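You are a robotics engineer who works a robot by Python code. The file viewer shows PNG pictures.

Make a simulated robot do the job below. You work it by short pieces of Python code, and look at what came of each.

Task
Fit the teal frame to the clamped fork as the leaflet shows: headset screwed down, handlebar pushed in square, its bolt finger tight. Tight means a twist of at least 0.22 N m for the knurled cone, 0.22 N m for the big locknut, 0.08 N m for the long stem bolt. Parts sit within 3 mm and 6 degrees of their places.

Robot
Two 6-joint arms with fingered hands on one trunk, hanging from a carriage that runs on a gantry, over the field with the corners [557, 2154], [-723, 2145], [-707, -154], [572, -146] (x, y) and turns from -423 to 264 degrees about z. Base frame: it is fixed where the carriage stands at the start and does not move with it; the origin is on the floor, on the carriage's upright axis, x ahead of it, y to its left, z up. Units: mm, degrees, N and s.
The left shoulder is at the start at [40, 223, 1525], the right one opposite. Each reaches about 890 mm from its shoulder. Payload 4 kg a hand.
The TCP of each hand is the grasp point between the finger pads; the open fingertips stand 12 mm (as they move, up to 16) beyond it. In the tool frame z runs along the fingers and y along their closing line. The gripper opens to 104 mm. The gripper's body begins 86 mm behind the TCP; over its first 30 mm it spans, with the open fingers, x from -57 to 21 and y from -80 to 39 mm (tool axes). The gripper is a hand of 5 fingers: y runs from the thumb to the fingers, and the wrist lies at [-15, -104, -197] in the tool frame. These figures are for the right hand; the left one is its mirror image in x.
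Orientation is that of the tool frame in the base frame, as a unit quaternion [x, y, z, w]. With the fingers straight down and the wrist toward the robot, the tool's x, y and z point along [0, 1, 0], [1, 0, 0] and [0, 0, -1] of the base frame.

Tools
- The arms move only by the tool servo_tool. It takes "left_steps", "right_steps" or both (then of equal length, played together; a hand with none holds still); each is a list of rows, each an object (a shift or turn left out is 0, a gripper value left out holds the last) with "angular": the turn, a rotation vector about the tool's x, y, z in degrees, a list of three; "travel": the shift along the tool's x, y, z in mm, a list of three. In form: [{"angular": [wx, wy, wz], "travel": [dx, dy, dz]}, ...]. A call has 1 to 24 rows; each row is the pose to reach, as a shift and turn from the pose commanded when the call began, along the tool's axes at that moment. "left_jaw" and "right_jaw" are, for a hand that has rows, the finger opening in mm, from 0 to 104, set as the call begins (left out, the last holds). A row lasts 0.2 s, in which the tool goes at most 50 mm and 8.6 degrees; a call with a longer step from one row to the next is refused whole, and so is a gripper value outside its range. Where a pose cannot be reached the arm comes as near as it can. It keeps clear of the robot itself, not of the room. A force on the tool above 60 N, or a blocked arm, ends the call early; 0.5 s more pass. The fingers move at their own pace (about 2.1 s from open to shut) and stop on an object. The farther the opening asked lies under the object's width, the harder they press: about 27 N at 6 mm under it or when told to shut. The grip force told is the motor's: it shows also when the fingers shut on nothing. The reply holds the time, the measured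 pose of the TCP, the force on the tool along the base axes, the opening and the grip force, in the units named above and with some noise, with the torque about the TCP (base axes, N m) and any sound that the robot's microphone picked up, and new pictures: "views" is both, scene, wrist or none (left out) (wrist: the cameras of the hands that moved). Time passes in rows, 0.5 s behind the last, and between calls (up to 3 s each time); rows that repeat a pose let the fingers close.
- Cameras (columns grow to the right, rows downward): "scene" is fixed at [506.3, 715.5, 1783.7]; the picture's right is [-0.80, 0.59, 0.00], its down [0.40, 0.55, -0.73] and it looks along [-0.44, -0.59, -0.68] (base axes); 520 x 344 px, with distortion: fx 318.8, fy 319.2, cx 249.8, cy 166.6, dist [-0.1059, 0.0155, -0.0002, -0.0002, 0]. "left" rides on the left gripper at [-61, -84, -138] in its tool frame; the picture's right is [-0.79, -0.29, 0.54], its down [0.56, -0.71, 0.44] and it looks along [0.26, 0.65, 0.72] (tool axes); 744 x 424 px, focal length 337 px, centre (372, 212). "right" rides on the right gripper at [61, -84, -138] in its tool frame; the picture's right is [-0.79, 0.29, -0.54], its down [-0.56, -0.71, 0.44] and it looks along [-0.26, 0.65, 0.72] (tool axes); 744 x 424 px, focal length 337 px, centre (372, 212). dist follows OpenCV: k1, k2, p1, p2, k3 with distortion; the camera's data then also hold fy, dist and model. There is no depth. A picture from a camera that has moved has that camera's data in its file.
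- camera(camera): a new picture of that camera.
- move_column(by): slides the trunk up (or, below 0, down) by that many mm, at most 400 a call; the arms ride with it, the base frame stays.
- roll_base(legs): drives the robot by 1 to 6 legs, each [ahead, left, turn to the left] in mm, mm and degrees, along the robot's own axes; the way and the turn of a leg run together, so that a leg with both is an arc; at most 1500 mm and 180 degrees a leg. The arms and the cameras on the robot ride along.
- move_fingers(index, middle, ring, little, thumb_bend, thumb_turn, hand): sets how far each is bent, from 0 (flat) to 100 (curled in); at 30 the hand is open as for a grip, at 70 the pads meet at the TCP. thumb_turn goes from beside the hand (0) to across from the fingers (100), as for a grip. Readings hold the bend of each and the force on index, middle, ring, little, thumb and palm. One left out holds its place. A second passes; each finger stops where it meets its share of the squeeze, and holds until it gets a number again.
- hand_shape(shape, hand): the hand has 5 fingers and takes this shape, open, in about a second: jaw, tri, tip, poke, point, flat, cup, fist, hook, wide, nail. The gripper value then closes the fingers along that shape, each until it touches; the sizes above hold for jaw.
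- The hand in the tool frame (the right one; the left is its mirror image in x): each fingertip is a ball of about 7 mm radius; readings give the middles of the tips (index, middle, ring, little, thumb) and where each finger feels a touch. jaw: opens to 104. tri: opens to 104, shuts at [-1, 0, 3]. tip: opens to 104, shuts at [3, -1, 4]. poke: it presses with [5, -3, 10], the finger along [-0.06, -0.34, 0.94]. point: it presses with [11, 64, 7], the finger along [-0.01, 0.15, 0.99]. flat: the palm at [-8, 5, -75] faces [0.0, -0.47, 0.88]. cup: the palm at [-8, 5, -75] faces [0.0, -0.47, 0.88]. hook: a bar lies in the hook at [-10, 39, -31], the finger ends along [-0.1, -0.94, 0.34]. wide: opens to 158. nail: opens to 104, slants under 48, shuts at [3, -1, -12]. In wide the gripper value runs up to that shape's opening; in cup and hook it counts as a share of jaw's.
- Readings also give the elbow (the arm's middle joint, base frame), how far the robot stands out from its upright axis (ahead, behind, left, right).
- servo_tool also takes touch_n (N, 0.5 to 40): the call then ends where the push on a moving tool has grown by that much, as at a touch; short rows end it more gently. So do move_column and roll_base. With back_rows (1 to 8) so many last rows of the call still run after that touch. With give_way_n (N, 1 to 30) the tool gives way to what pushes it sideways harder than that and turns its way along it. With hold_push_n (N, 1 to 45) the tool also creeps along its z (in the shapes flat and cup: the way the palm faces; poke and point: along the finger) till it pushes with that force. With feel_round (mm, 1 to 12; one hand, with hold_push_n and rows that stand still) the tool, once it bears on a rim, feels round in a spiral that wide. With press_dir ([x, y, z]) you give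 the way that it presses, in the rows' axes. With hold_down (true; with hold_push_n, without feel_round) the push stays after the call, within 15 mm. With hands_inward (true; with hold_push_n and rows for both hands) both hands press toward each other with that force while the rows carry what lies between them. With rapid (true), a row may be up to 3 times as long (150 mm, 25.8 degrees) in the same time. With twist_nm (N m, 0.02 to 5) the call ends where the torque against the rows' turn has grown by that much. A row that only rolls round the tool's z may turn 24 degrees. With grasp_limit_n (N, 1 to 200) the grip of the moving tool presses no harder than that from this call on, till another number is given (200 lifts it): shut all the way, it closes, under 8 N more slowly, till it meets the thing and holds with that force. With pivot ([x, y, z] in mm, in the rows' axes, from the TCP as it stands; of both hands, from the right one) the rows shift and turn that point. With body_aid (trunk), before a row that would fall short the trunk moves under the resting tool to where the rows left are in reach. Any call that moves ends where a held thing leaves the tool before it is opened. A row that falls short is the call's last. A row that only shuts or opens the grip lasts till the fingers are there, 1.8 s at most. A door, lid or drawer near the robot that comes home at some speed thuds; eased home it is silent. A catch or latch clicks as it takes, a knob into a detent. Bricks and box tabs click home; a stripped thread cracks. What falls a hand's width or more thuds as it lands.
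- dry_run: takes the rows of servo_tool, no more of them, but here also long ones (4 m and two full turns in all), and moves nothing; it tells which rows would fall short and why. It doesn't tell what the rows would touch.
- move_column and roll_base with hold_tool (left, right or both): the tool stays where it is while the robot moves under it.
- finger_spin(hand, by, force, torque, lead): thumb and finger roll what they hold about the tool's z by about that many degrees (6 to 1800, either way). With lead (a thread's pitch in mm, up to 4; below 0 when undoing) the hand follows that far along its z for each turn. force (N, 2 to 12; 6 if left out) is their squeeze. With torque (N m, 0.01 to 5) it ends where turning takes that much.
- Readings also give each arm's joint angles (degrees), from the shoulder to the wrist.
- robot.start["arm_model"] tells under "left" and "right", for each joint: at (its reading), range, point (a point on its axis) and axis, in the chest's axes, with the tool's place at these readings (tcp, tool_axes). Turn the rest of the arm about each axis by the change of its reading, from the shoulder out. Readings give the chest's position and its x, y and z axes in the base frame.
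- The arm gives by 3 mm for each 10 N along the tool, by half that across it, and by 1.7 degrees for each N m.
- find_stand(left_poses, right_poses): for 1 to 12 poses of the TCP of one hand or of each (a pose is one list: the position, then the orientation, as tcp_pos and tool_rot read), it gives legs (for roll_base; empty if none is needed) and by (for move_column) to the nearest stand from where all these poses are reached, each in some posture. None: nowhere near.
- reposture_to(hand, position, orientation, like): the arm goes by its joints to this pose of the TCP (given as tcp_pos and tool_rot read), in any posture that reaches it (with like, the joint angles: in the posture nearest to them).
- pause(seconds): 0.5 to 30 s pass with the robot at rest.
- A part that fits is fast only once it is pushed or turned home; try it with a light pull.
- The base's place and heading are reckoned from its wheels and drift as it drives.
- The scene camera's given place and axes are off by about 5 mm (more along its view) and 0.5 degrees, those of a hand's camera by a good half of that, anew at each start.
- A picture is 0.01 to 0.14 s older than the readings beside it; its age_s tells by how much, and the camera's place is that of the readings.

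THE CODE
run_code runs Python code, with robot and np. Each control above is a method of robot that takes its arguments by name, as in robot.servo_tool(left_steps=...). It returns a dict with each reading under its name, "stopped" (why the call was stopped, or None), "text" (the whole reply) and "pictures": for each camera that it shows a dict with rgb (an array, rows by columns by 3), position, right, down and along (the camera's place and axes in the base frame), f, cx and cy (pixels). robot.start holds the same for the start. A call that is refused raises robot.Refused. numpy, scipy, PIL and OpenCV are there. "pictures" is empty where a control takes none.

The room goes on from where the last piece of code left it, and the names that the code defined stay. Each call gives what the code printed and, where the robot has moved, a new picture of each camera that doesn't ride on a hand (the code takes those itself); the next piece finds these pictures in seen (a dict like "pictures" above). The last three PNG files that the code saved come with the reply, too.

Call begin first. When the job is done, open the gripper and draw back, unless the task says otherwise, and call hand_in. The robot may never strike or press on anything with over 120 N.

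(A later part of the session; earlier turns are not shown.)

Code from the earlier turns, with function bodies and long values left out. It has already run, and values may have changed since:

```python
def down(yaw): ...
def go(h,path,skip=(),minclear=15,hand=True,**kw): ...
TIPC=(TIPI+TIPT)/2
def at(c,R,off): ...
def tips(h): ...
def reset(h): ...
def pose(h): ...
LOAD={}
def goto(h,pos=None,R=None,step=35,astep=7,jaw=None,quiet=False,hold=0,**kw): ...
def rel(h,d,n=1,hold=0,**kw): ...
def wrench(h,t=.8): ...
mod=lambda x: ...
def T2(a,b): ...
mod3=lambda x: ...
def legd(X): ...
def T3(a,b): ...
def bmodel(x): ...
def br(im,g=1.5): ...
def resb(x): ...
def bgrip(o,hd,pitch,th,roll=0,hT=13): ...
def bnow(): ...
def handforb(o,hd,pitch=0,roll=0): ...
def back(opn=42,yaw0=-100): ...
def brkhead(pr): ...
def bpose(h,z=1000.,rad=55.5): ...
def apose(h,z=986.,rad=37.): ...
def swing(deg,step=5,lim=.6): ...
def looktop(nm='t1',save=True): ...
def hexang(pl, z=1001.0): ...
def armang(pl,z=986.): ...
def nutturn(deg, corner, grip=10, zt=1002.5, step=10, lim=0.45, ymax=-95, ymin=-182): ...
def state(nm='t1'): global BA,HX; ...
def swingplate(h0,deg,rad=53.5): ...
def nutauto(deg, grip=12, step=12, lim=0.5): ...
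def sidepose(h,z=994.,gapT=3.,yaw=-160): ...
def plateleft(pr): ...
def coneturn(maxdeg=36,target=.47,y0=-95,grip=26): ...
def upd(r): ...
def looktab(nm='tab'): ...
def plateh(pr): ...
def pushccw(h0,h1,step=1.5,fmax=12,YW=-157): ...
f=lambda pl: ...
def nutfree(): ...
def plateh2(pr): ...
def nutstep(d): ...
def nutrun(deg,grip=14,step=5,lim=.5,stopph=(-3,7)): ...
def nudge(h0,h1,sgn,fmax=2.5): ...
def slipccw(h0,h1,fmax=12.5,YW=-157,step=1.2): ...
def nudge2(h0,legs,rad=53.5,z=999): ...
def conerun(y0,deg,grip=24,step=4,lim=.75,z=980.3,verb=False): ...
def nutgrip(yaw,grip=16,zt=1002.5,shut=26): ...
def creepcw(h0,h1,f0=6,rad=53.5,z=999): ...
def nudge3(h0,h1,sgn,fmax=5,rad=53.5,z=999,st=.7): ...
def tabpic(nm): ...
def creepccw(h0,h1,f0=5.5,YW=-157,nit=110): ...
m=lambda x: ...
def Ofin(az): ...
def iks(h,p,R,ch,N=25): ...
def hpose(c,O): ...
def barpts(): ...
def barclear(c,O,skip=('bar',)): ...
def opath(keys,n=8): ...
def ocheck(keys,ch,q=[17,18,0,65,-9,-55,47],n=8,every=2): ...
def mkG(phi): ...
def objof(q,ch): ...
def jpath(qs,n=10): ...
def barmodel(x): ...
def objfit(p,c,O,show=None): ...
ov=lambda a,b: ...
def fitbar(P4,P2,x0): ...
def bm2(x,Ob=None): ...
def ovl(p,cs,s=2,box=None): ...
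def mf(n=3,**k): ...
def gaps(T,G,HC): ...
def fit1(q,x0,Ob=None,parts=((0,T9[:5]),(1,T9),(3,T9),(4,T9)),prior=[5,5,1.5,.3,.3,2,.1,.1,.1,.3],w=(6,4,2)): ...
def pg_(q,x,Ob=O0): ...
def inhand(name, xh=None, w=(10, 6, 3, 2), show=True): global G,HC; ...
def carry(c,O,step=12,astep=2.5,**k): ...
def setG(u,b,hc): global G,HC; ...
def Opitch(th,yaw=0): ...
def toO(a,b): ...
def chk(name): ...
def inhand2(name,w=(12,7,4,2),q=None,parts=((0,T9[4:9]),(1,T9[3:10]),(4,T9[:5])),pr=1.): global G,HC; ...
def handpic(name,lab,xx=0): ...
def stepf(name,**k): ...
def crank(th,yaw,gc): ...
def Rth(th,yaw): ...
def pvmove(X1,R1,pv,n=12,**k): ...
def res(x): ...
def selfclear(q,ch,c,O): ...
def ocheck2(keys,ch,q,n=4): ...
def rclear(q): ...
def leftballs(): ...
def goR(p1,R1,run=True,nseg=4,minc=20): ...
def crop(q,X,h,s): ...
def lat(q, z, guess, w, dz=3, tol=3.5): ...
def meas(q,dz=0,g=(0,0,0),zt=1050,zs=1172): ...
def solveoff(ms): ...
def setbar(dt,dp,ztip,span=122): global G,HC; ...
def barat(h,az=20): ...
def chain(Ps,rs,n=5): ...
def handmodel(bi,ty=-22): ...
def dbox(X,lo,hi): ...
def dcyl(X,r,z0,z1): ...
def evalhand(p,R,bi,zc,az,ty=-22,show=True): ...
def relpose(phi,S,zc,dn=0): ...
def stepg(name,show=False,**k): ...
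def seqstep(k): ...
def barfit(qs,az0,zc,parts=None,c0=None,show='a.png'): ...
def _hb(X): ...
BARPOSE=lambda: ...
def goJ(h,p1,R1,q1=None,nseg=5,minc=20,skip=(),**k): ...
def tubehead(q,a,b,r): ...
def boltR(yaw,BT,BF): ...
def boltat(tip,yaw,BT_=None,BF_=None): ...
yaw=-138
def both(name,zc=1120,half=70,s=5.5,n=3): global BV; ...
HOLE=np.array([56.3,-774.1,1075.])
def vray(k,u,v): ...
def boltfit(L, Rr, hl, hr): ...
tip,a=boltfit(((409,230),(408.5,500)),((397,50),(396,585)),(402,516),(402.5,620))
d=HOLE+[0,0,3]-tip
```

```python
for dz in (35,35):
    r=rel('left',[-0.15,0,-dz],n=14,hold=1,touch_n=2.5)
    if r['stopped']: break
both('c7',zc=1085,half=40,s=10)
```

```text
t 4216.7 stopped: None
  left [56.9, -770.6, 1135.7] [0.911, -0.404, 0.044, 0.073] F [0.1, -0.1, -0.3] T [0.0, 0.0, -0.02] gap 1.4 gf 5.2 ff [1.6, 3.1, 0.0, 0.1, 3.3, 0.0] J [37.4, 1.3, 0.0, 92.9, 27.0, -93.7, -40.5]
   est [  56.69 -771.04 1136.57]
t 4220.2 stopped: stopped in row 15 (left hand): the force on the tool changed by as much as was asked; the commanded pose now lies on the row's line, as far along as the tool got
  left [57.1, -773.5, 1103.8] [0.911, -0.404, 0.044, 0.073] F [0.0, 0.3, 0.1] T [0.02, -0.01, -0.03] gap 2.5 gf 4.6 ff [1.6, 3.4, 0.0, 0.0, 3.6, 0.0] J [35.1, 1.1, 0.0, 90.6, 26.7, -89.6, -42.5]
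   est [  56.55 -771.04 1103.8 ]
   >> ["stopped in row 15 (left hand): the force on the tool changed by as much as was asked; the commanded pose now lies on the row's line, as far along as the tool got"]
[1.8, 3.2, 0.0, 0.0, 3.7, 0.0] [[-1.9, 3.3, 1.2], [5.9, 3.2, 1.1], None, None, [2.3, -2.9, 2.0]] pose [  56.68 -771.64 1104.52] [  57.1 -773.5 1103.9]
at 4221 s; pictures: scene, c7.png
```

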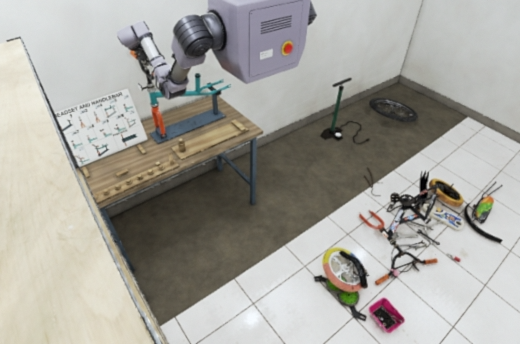

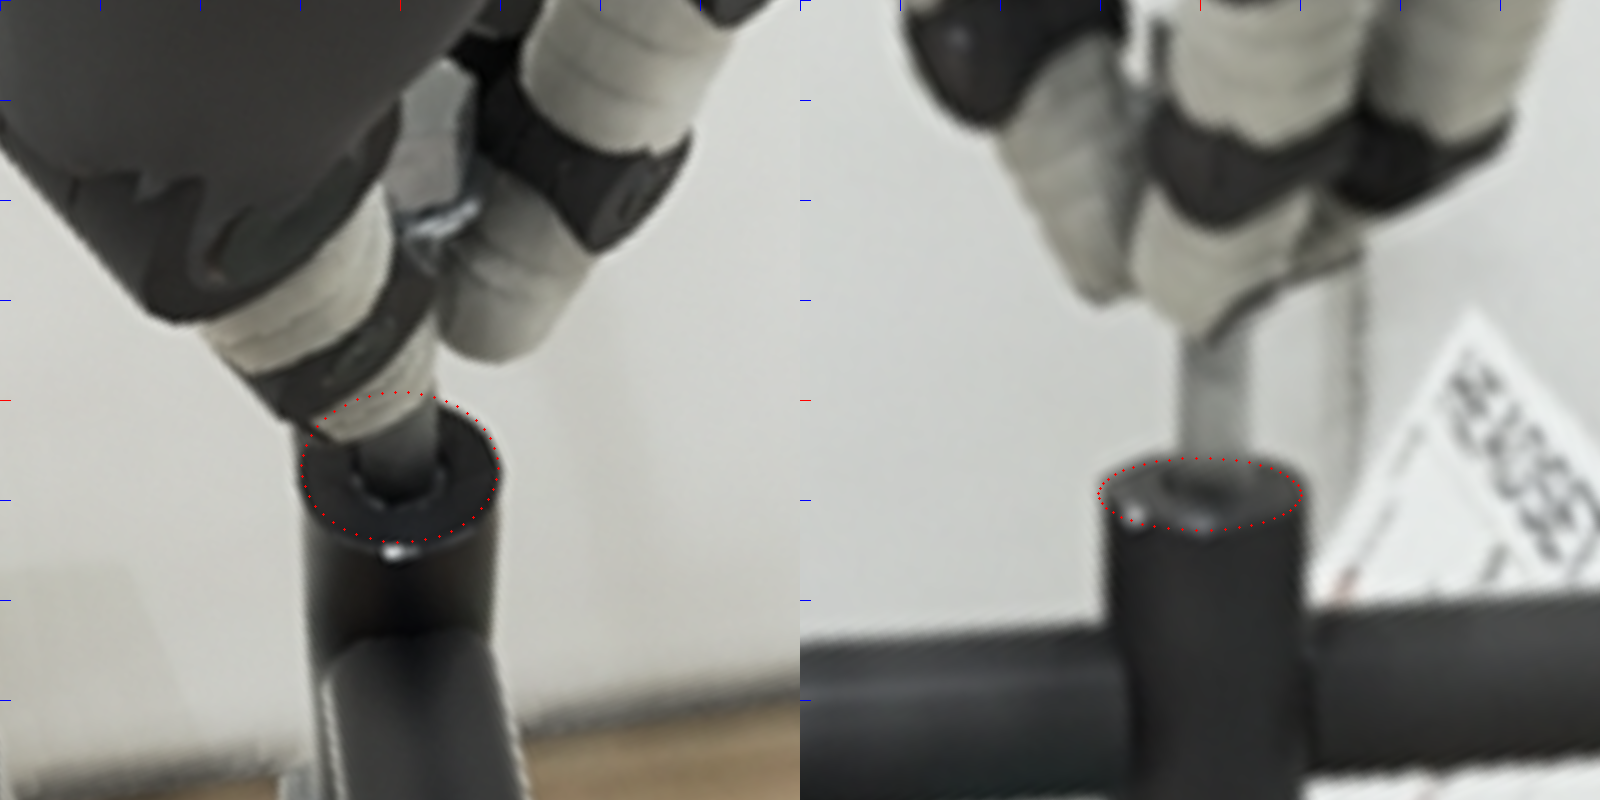

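```python
print(wrench('left',1.0))
r=rel('left',[0,1.2,3],n=2,hold=1)
both('c8',zc=1085,half=40,s=10)
r=rel('left',[0,0,-8],n=10,hold=1,touch_n=2)
print(wrench('left',1.0),r.get('left_touch'))
both('c9',zc=1085,half=40,s=10)
```

```text
(array([-0.22,  0.46, -0.51]), array([ 0.01, -0.04,  0.01]))
t 4222.5 stopped: None
  left [56.5, -771.6, 1107.1] [0.911, -0.404, 0.045, 0.073] F [0.8, 0.1, 0.0] T [0.01, 0.01, -0.02] gap 1.8 gf 4.8 ff [1.7, 3.3, 0.1, 0.1, 3.6, 0.0] J [35.1, 1.3, 0.0, 91.3, 26.8, -90.2, -42.2]
   est [  56.62 -770.8  1107.39]
[1.8, 3.3, 0.1, 0.0, 3.6, 0.0] [[-2.3, 3.9, 1.5], [7.2, 4.6, 2.2], None, None, [1.5, -1.7, 0.9]] pose [  57.1  -770.73 1107.73] [  56.5 -771.6 1106.9]
t 4225.4 stopped: None
  left [55.6, -772.1, 1099.6] [0.911, -0.404, 0.045, 0.073] F [0.1, 0.7, -0.5] T [-0.04, 0.04, 0.01] gap 3.0 gf 5.3 ff [1.4, 3.4, 0.1, 0.1, 3.3, 0.0] J [34.6, 1.1, 0.0, 90.5, 26.7, -89.0, -42.8]
   est [  56.77 -771.03 1099.7 ]
(array([-0.07, -0.08, -0.37]), array([0.  , 0.02, 0.  ])) [[-1.4, 3.8, 0.8], [6.3, 4.4, 2.2], None, None, [1.5, -4.0, 0.9]]
[2.0, 3.2, 0.0, 0.0, 3.4, 0.0] [[-2.3, 4.3, 1.5], [5.9, 3.7, 2.6], None, None, [1.2, -2.8, 1.1]] pose [  56.61 -771.13 1099.75] [  55.5 -772.1 1099.7]
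at 4227 s; pictures: scene, c8.png, c9.png
```

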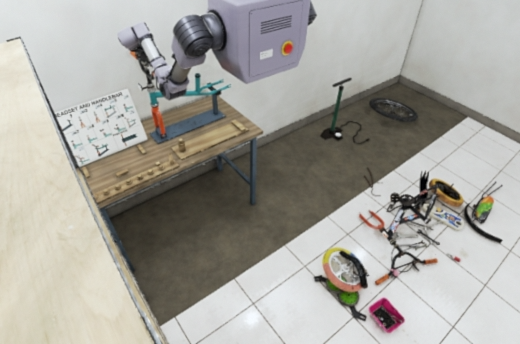

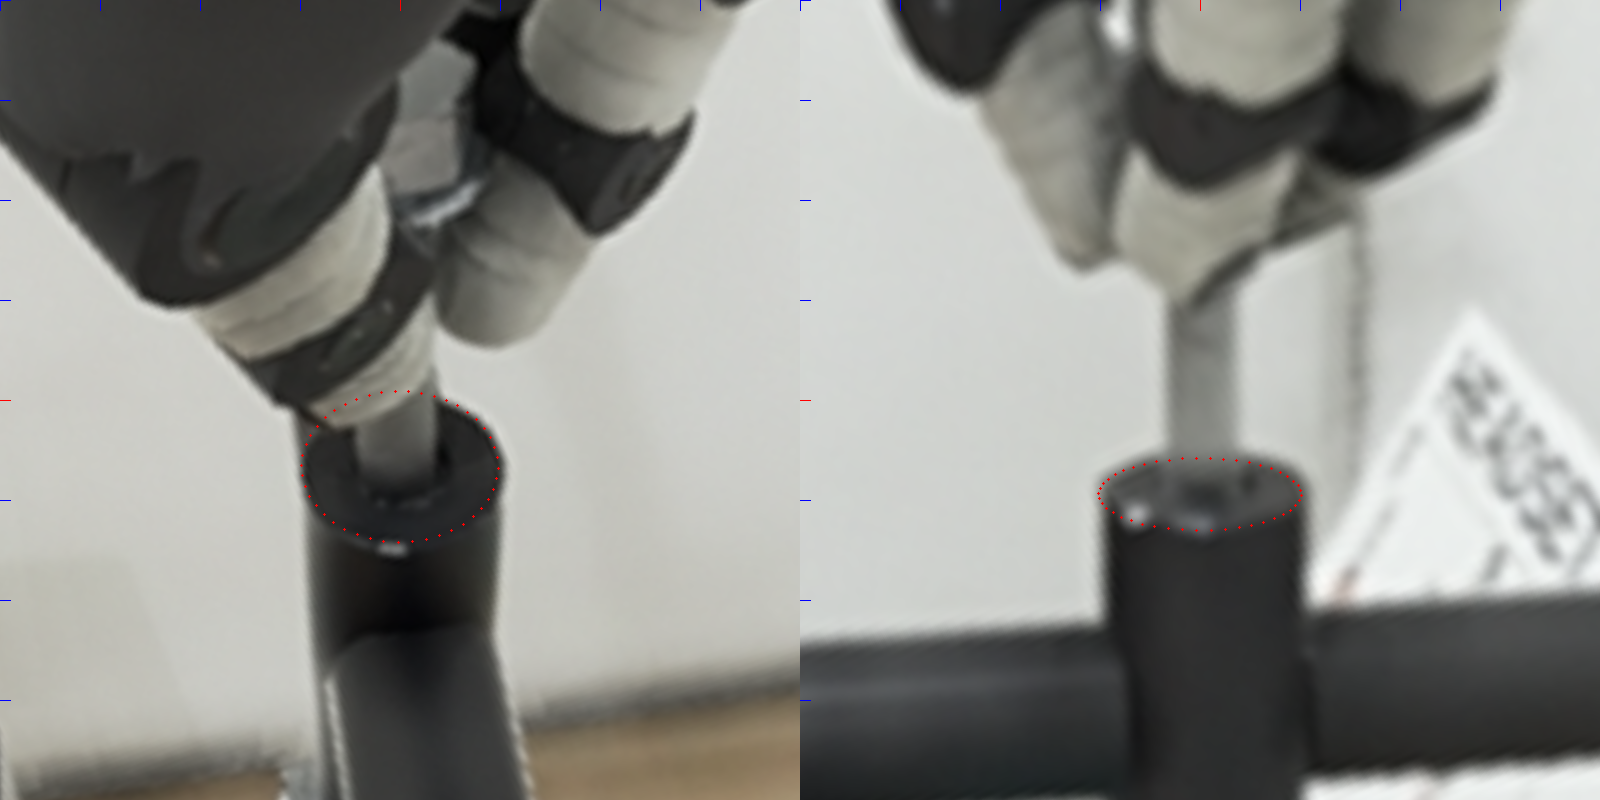

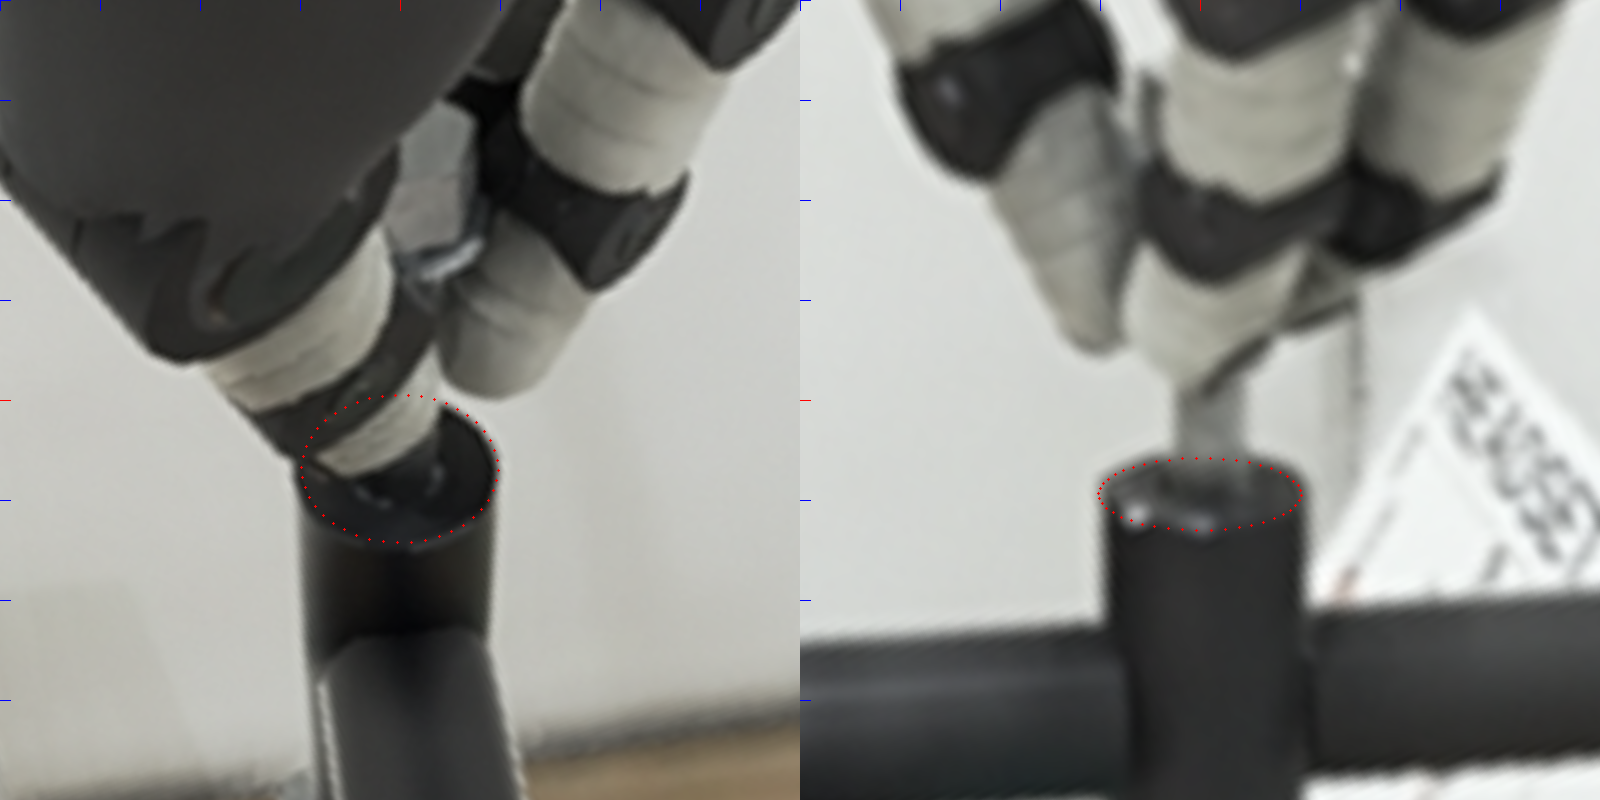

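```python
r=rel('left',[0,0.4,-10],n=12,hold=1,touch_n=2)
print(wrench('left',1.0),r.get('left_touch'))
both('c10',zc=1085,half=40,s=10)
```

```text
t 4229.7 stopped: None
  left [57.5, -771.6, 1091.1] [0.911, -0.404, 0.045, 0.073] F [-0.7, 1.2, -0.1] T [-0.01, 0.0, 0.04] gap 1.8 gf 4.9 ff [1.7, 3.5, 0.0, 0.0, 3.5, 0.0] J [33.8, 1.3, 0.0, 89.9, 26.8, -87.7, -43.4]
   est [  56.78 -770.89 1090.  ]
(array([-0.3 , -0.28, -0.31]), array([0.02, 0.01, 0.02])) [[-1.3, 3.4, 2.7], [6.3, 3.9, 2.3], None, None, [2.5, -3.8, 1.4]]
[1.7, 3.4, 0.0, 0.0, 3.5, 0.0] [[-1.2, 4.1, 1.1], [5.8, 4.7, 1.4], None, None, [2.4, -3.2, 0.9]] pose [  56.94 -770.83 1090.09] [  57.5 -771.6 1091.1]
at 4231 s; pictures: scene, c10.png
```

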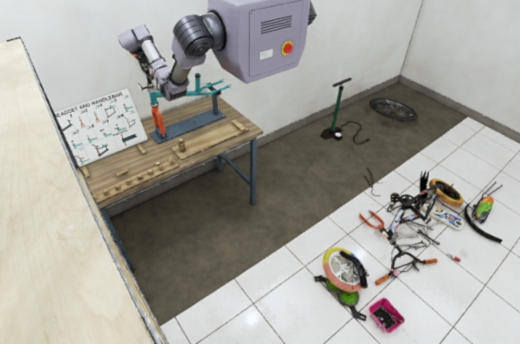

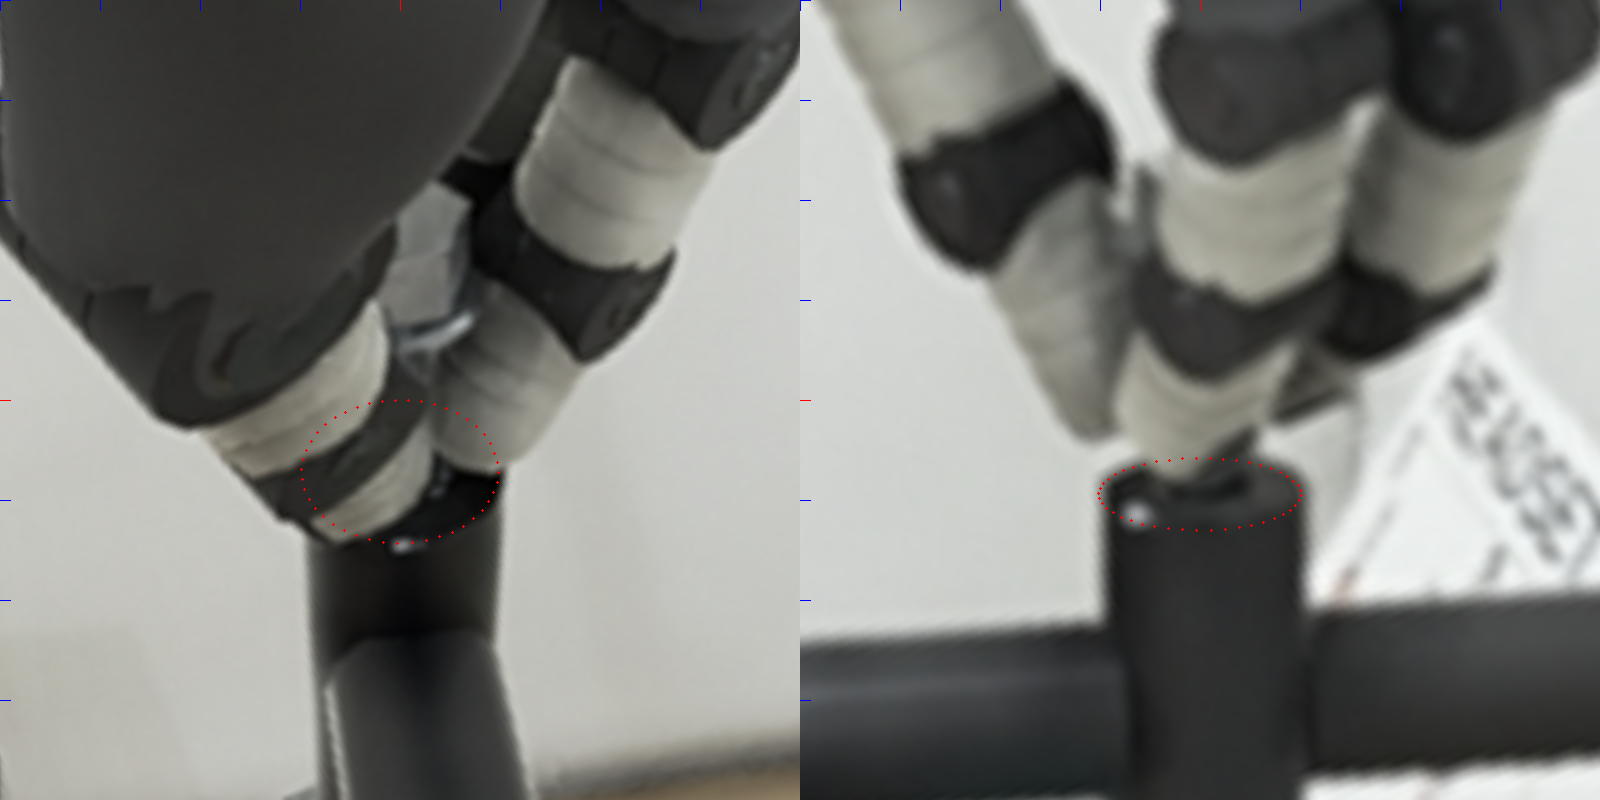

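```python
r=rel('left',[0,0,-1.5],n=3,hold=1,touch_n=2,quiet=True)
for j in (7,12,17,30):
    r=rel('left',[0,0,0],n=1,hold=2,jaw=j)
LOAD['left']=0
both('c11',zc=1085,half=40,s=10)
```

```text
t 4233.4 stopped: None
  left [56.6, -771.0, 1087.8] [0.911, -0.404, 0.045, 0.073] F [0.1, 0.2, 0.0] T [0.0, 0.0, 0.02] gap 5.5 gf 0.0 ff [0.1, 0.4, 0.0, 0.0, 0.1, 0.0] J [33.7, 1.2, 0.0, 89.8, 26.8, -87.6, -43.5]
   est [  56.89 -770.87 1088.52]
t 4234.6 stopped: None
  left [56.6, -771.1, 1087.8] [0.911, -0.404, 0.044, 0.073] F [0.3, -0.7, -0.3] T [0.0, -0.02, 0.02] gap 10.0 gf 0.1 ff [0.1, 0.6, 0.0, 0.0, 0.0, 0.1] J [33.7, 1.2, 0.0, 89.7, 26.8, -87.6, -43.5]
   est [  56.89 -770.87 1088.52]
t 4235.6 stopped: None
  left [56.6, -771.1, 1088.1] [0.911, -0.404, 0.045, 0.073] F [0.5, 0.0, -0.2] T [-0.02, 0.02, 0.0] gap 16.8 gf 0.1 ff [0.0, 0.0, 0.1, 0.1, 0.1, 0.1] J [33.7, 1.2, 0.0, 89.8, 26.8, -87.6, -43.5]
   est [  56.89 -770.87 1088.52]
t 4236.8 stopped: None
  left [56.6, -771.0, 1088.0] [0.911, -0.404, 0.045, 0.073] F [0.5, -0.4, 0.4] T [0.01, -0.02, -0.01] gap 30.2 gf 0.0 ff [0.1, 0.1, 0.0, 0.0, 0.1, 0.0] J [33.7, 1.2, 0.0, 89.8, 26.8, -87.6, -43.5]
   est [  56.89 -770.87 1088.52]
[0.0, 0.0, 0.1, 0.0, 0.0, 0.0] [None, [7.8, 7.8, -2.3], None, None, None] pose [  56.8  -770.92 1088.71] [  56.6 -771.1 1088. ]
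at 4237 s; pictures: scene, c11.png
```

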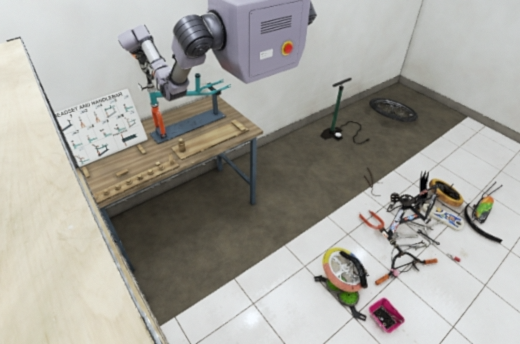

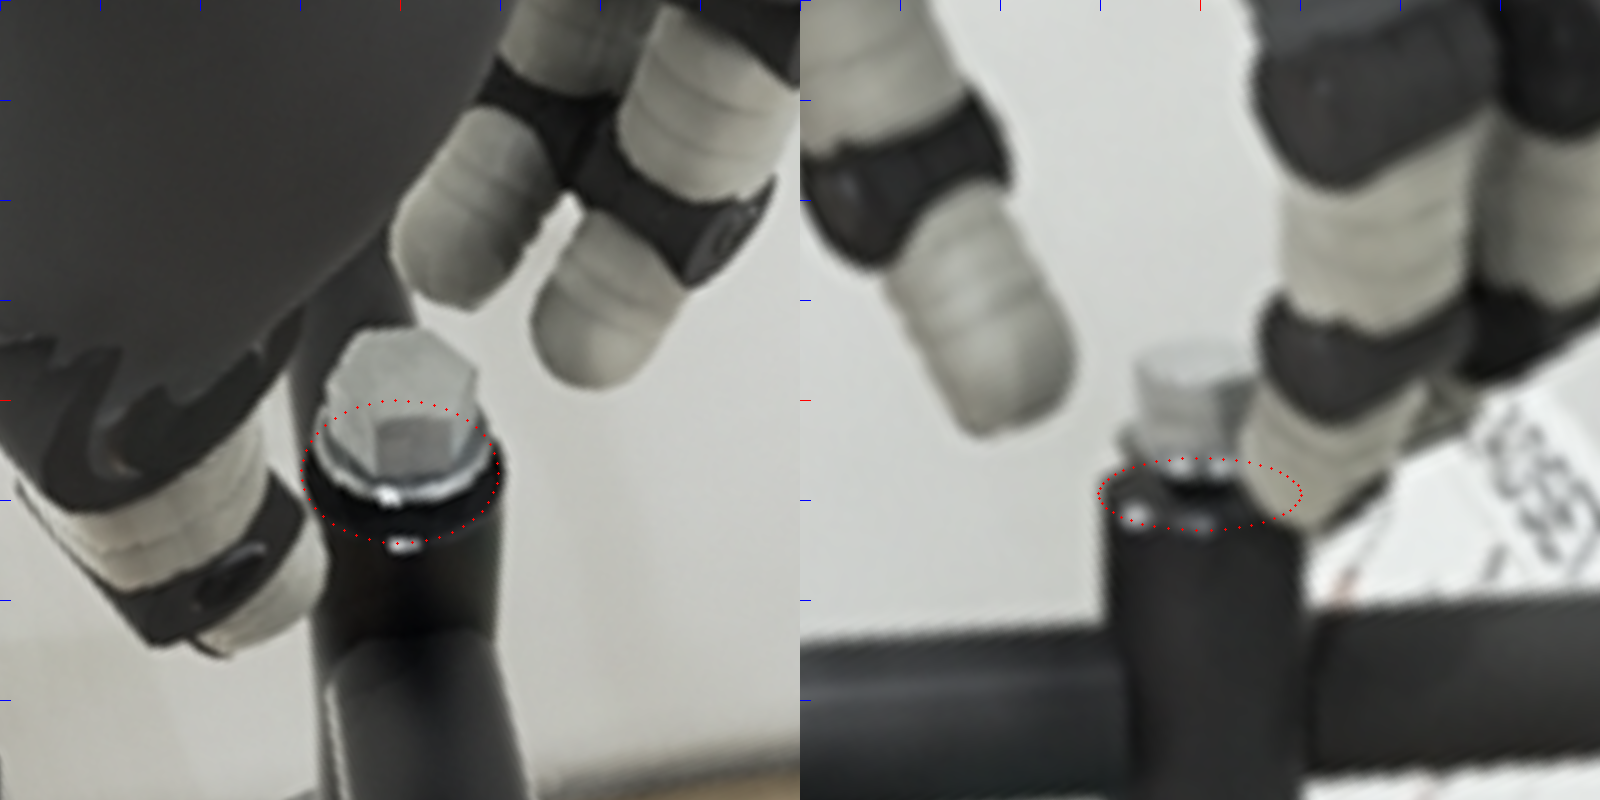

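```python
r=rel('left',[0,0,45],n=6,hold=0,quiet=True)
Rt=down(-140)
r=go('left',[at([56.5,-774.1,1130],Rt,TIPC)],skip=('bolt',),step=5,astep=3)
r=upd(robot.hand_shape(shape='tip',hand='left'))
r=rel('left',[0,0,0],n=1,hold=8,jaw=26)
p0,R0=pose('left');print((tips('left')-p0)@R0)
r=goto('left',*at([56.5,-774.1,1106],Rt,TIPC),step=4,touch_n=3,hold=1)
both('d1',zc=1090,half=30,s=13)
```

```text
check left err 0.0 margin 16 dq 6 clear (39, 'hb', 'f4') q [ 44.   2.   0.  82.  30. -99. -39.]
t 4240.1 stopped: None
  left [58.6, -776.9, 1132.4] [0.906, -0.423, -0.003, 0.0] F [-1.7, -0.2, -0.6] T [0.01, 0.01, 0.01] gap 30.2 gf 0.0 ff [0.0, 0.0, 0.1, 0.0, 0.0, 0.0] J [44.6, 2.4, 0.0, 81.2, 30.5, -99.1, -39.2]
t 4244.6 stopped: None
  left [58.5, -777.2, 1132.6] [0.906, -0.423, -0.003, 0.001] F [0.1, 0.6, -0.4] T [-0.01, -0.02, 0.0] gap 22.7 gf 0.0 ff [0.0, 0.0, 0.0, 0.1, 0.0, 0.0] J [44.5, 2.4, 0.0, 81.3, 30.5, -99.1, -39.2]
   est [  58.55 -777.46 1133.33]
[[ -7.4  18.7   3.8]
 [ 10.3  -4.1 -48.6]
 [ 25.5  -7.9 -54.6]
 [ 42.  -10.6 -61.8]
 [ -0.4 -20.9   2.5]]
t 4246.2 stopped: None
  left [56.9, -778.2, 1108.9] [0.906, -0.423, -0.004, 0.0] F [0.1, -0.4, 1.0] T [0.02, 0.0, -0.03] gap 22.7 gf 0.1 ff [0.0, 0.0, 0.0, 0.0, 0.0, 0.0] J [42.8, 2.3, 0.0, 79.7, 30.2, -96.2, -40.8]
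   est [  58.08 -777.83 1109.48]
[0.0, 0.1, 0.0, 0.0, 0.0, 0.0] [None, [7.8, 7.8, -2.3], None, None, None] pose [  58.06 -777.8  1109.27] [  57.1 -778.2 1109.2]
at 4247 s; pictures: scene, d1.png
```

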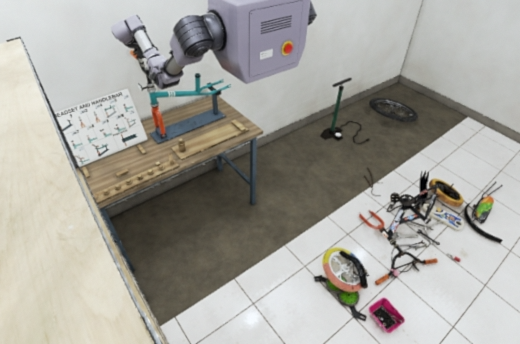

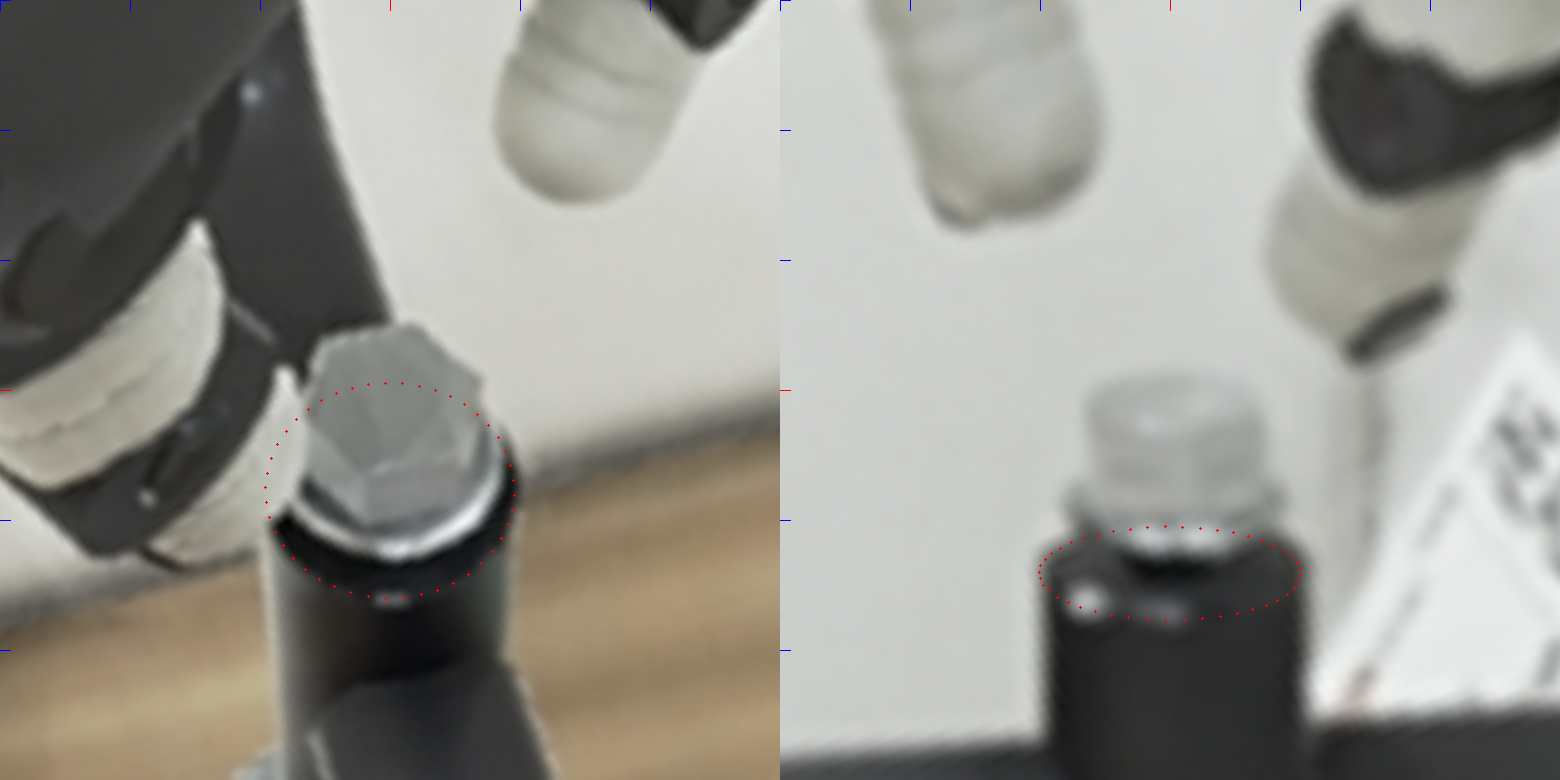

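```python
def onz(k,u,v,z):
    o,d=vray(k,u,v);return o+d*(z-o[2])/d[2]
V6=np.array([onz(0,u,v,1088.7) for u,v in [(412,323),(484,381),(466,455),(373,472),(303,410),(325,340)]])
c=V6.mean(0);print(c,np.linalg.norm(V6-c,axis=1).round(1))
an=np.degrees(np.arctan2(*(V6-c)[:,1::-1].T));print(an.round(0),(an%60).round(0))
vert=np.degrees(np.angle(np.exp(6j*np.radians(an)).mean()))/6;print('vertex az',vert,'flat normal',vert+30)
p0,R0=pose('left');tp=tips('left');d=tp[0]-tp[4];print('pinch az',np.degrees(np.arctan2(d[1],d[0])),(tp[0]+tp[4])/2)
```

```text
[  55.95 -774.28 1088.7 ] [7.  7.2 7.7 7.  7.1 7.5]
[-118.  175.  120.   61.   -6.  -60.] [ 2. 55. 60.  1. 54. 60.]
vertex az -1.32866291737053 flat normal 28.67133708262947
pinch az -150.0297296441084 [  56.39 -774.1  1106.13]
at 4247 s; pictures: none, as the robot has not moved
```

```python
BX=np.array([56.2,-774.1])
r=goto('left',*at([BX[0],BX[1],1086.3],Rt,TIPC),step=2.5,touch_n=3,hold=1)
r=rel('left',[0,0,0],n=1,hold=4,jaw=6,grasp_limit_n=6)
print(r.get('left_touch'), wrench('left',.6))
p0,R0=pose('left');print(((tips('left')-p0)@R0)[[0,4]])
both('d2',zc=1090,half=30,s=13)
```

```text
t 4248.7 stopped: None
  left [58.0, -778.8, 1091.3] [0.906, -0.424, 0.002, 0.001] F [0.2, -0.1, 0.1] T [0.04, 0.01, -0.01] gap 22.7 gf 0.0 ff [0.1, 0.0, 0.0, 0.1, 0.1, 0.0] J [41.6, 2.1, 0.0, 78.6, 29.6, -93.9, -42.3]
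   est [  58.18 -777.94 1090.3 ]
t 4250.4 stopped: None
  left [58.0, -778.9, 1091.2] [0.906, -0.424, 0.002, 0.002] F [-1.1, -0.5, -1.1] T [-0.01, -0.04, 0.03] gap 10.6 gf 5.9 ff [4.7, 0.0, 0.0, 0.0, 4.9, 0.0] J [41.6, 2.1, 0.0, 78.6, 29.5, -93.9, -42.3]
   est [  58.18 -777.94 1090.3 ]
[[-5.6, 4.2, 4.6], None, None, None, [-1.4, -6.7, 3.1]] (array([-0.3 ,  0.4 , -0.45]), array([-0.01,  0.  ,  0.  ]))
[[ -6.7  10.1   3.8]
 [  0.1 -12.9   2.8]]
[4.7, 0.0, 0.0, 0.0, 4.9, 0.0] [[-5.1, 4.9, 4.3], None, None, None, [-1.1, -7.2, 3.1]] pose [  58.54 -777.69 1090.49] [  58.  -778.9 1091.3]
at 4252 s; pictures: scene, d2.png
```

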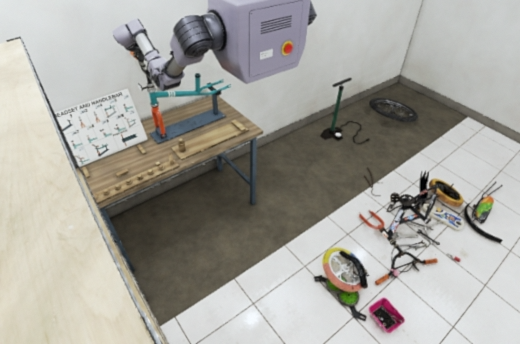

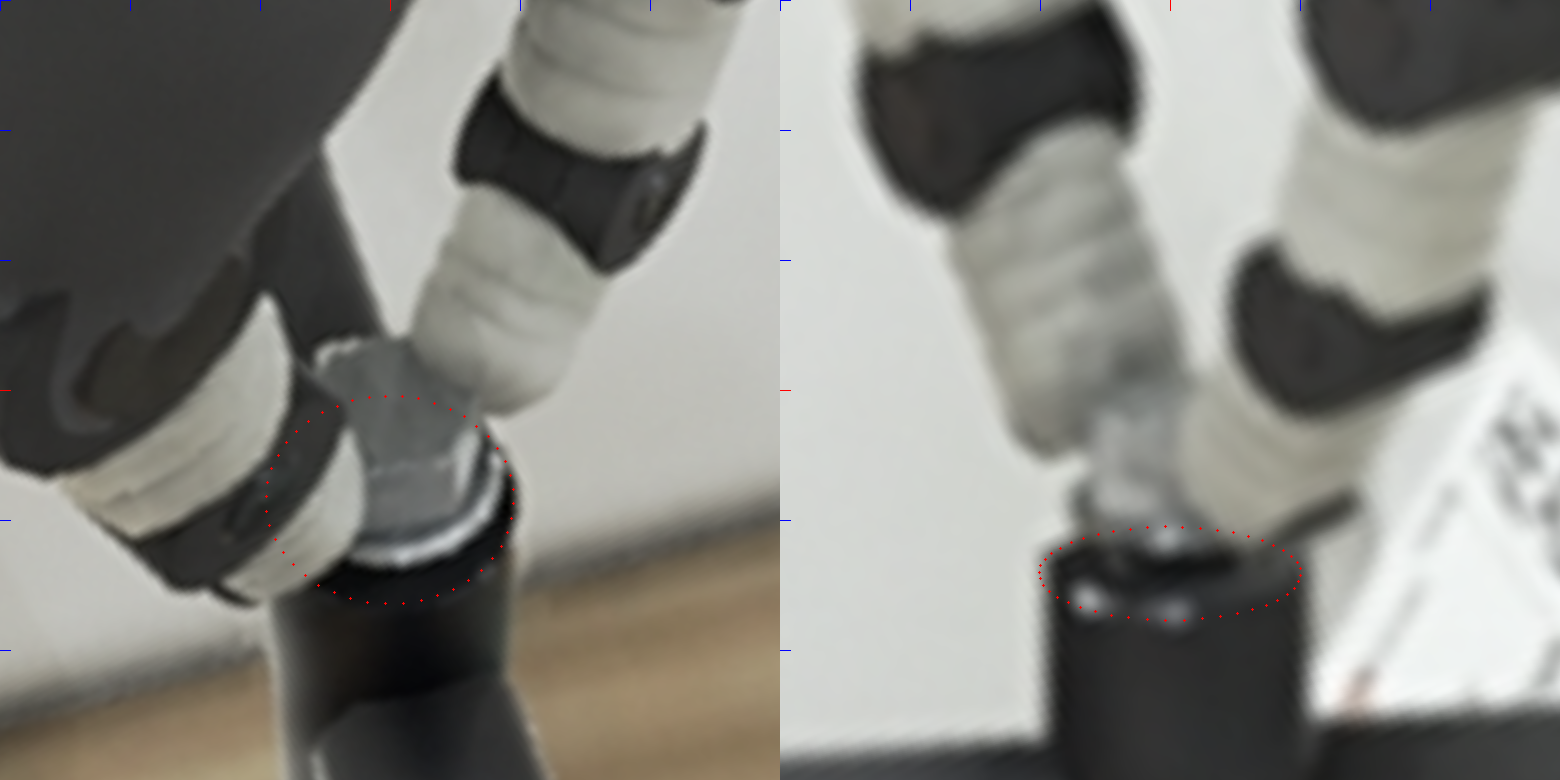

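```python
r=upd(robot.finger_spin(hand='left',by=120,force=6,torque=0.06,lead=1.25));print(r['text'][:900]);reset('left')
both('d3',zc=1090,half=30,s=13)
```

```text
clock: 4266.7
left_tcp_pos: [52.5, -772.8, 1092.3]
left_tool_rot: [0.905, -0.426, 0.001, 0.001]
left_ft_force: [0.9, -0.4, 0.1]
left_mean force: [-0.54, 0.71, -0.17]
left_wrist_torque: [-0.01, 0.0, 0.01]
left_finger_gap: 18.4
left_gripper_force: 0.0
left_shape: tip
left_bend: [63.0, 93.0, 95.0, 96.0, 63.0, 100.0]
left_finger forces: [0.0, 0.0, 0.0, 0.1, 0.0, 0.0]
left_fingertips: [[-6.9, 16.4, 4.1], [10.2, -4.2, -47.8], [26.4, -6.1, -54.7], [41.7, -9.7, -62.2], [-0.1, -16.2, 3.2]]
left_joint angles: [40.8, 1.5, 0.0, 80.2, 29.1, -94.7, -41.9]
left_elbow: [82.7, -424.5, 1181.9]
right_tcp_pos: [-129.9, -812.5, 1154.7]
right_tool_rot: [0.747, 0.538, 0.272, 0.279]
right_ft_force: [-0.5, 0.4, 0.1]
right_mean force: [0.12, -0.02, -0.05]
right_wrist_torque: [0.0, 0.02, 0.03]
right_finger_gap: 0.0
right_gripper_force: 0.2
right_shape: fist
right_bend: [100.0, 100.0, 100.0, 100.0, 86.0, 85.0]
righ
[0.1, 0.0, 0.1, 0.1, 0.0, 0.0] [[-5.1, 4.9, 4.3], None, None, None, [-1.1, -7.2, 3.1]] pose [  53.08 -773.44 1092.44] [  52.5 -772.8 1092.2]
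at 4267 s; pictures: scene, d3.png
```

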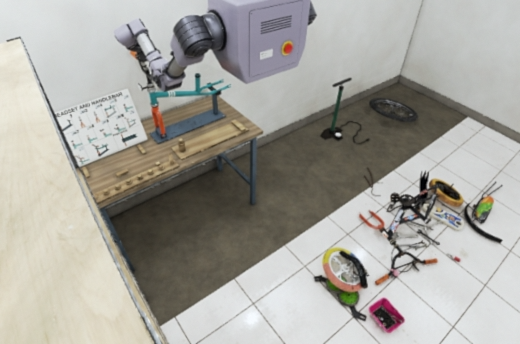

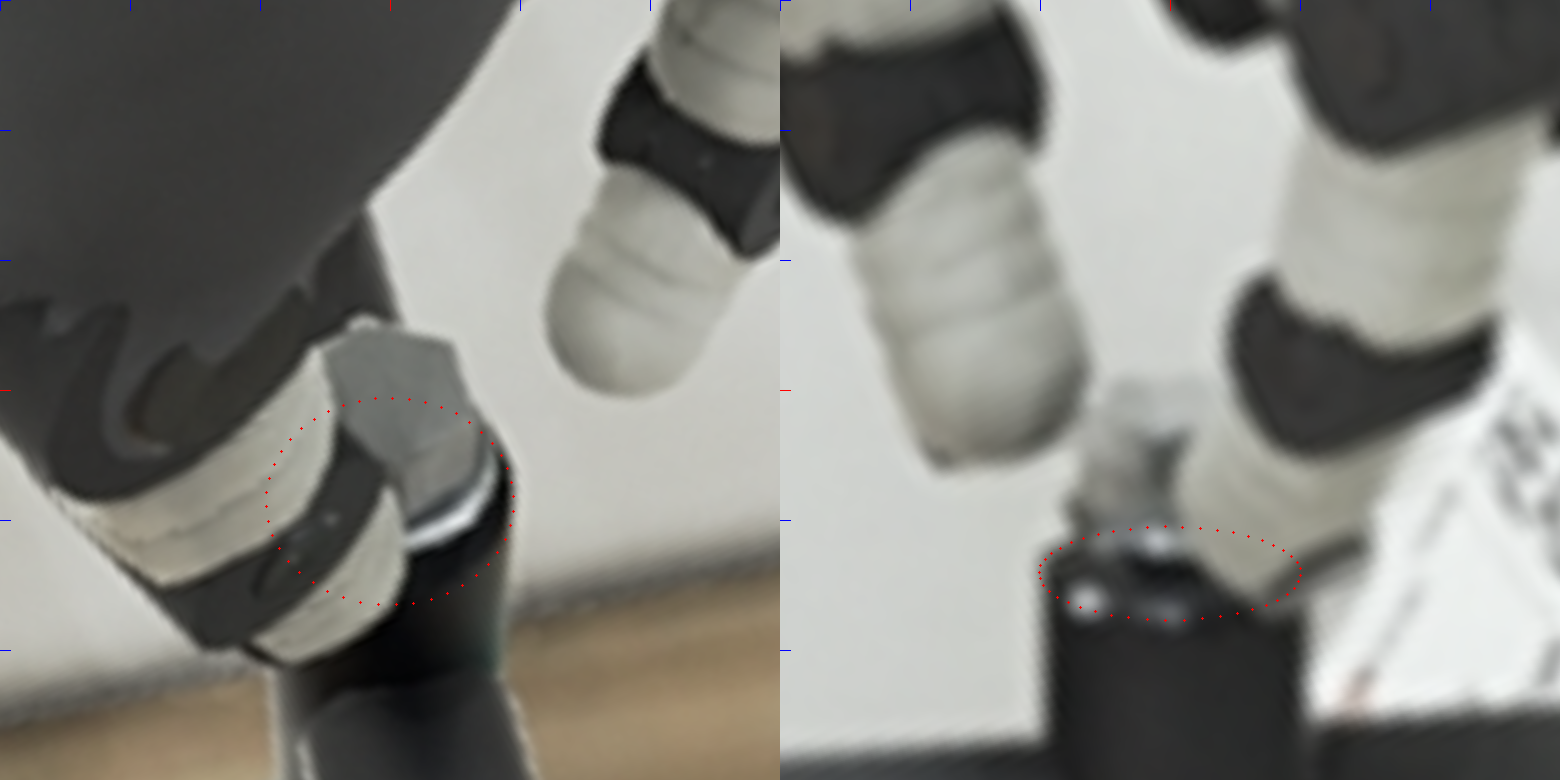

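```python
print([ (k,v) for k,v in r.items() if not k.startswith(('left_','right_')) and k not in('text','pictures')])
print(r['text'][-900:])
```

```text
[('stopped', None), ('clock', 4266.7), ('trunk travel left (down, up)', [-594.0, 206.0]), ('robot x, y, heading', [-146.0, -134.0, -89.6]), ('stands out', [733.0, 94.0, 337.0, 283.0]), ('chest position', [-147.8, -135.6, 1422.0]), ('chest axes', [[0.0024, -1.0, 0.0], [1.0, 0.0024, 0.0], [0.0, 0.0, 1.0]]), ('fingers rolled', 120.0), ('strokes', 2)]
elbow: [82.7, -424.5, 1181.9]
right_tcp_pos: [-129.9, -812.5, 1154.7]
right_tool_rot: [0.747, 0.538, 0.272, 0.279]
right_ft_force: [-0.5, 0.4, 0.1]
right_mean force: [0.12, -0.02, -0.05]
right_wrist_torque: [0.0, 0.02, 0.03]
right_finger_gap: 0.0
right_gripper_force: 0.2
right_shape: fist
right_bend: [100.0, 100.0, 100.0, 100.0, 86.0, 85.0]
right_finger forces: [0.0, 0.1, 0.1, 0.1, 0.0, 0.0]
right_fingertips: [[7.6, -5.7, -58.4], [-10.0, -7.5, -56.9], [-25.6, -10.0, -63.0], [-41.9, -10.3, -67.1], [20.7, 16.4, -19.2]]
right_joint angles: [48.6, -4.4, 0.0, 57.7, 74.5, -75.3, -64.8]
right_elbow: [-344.3, -453.2, 1216.7]
trunk travel left (down, up): [-594.0, 206.0]
robot x, y, heading: [-146.0, -134.0, -89.6]
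stands out: [733.0, 94.0, 337.0, 283.0]
chest position: [-147.8, -135.6, 1422.0]
chest axes: [[0.0024, -1.0, 0.0], [1.0, 0.0024, 0.0], [0.0, 0.0, 1.0]]
fingers rolled: 120.0
strokes: 2
at 4267 s; pictures: none, as the robot has not moved
```

```python
BC=np.array([-3.4,-1.2,3.6])
r=rel('left',[0,0,0],n=1,hold=1,jaw=28,quiet=True)
r=rel('left',[0,0,15],n=3,quiet=True)
r=goto('left',*at([BX[0],BX[1],1106],Rt,BC),step=3,touch_n=3,hold=1)
both('d4',zc=1090,half=30,s=13)
```

```text
t 4270.1 stopped: None
  left [56.0, -778.1, 1108.7] [0.907, -0.422, 0.0, 0.002] F [-0.9, -0.8, 0.0] T [0.0, 0.01, 0.01] gap 27.3 gf 0.0 ff [0.1, 0.0, 0.0, 0.0, 0.0, 0.0] J [42.8, 2.0, 0.0, 79.9, 29.5, -96.1, -40.8]
   est [  57.03 -777.66 1109.33]
[0.0, 0.0, 0.1, 0.0, 0.1, 0.1] [[-5.1, 4.9, 4.3], None, None, None, [-1.1, -7.2, 3.1]] pose [  57.16 -777.36 1109.25] [  56.  -778.1 1108.9]
at 4271 s; pictures: scene, d4.png
```

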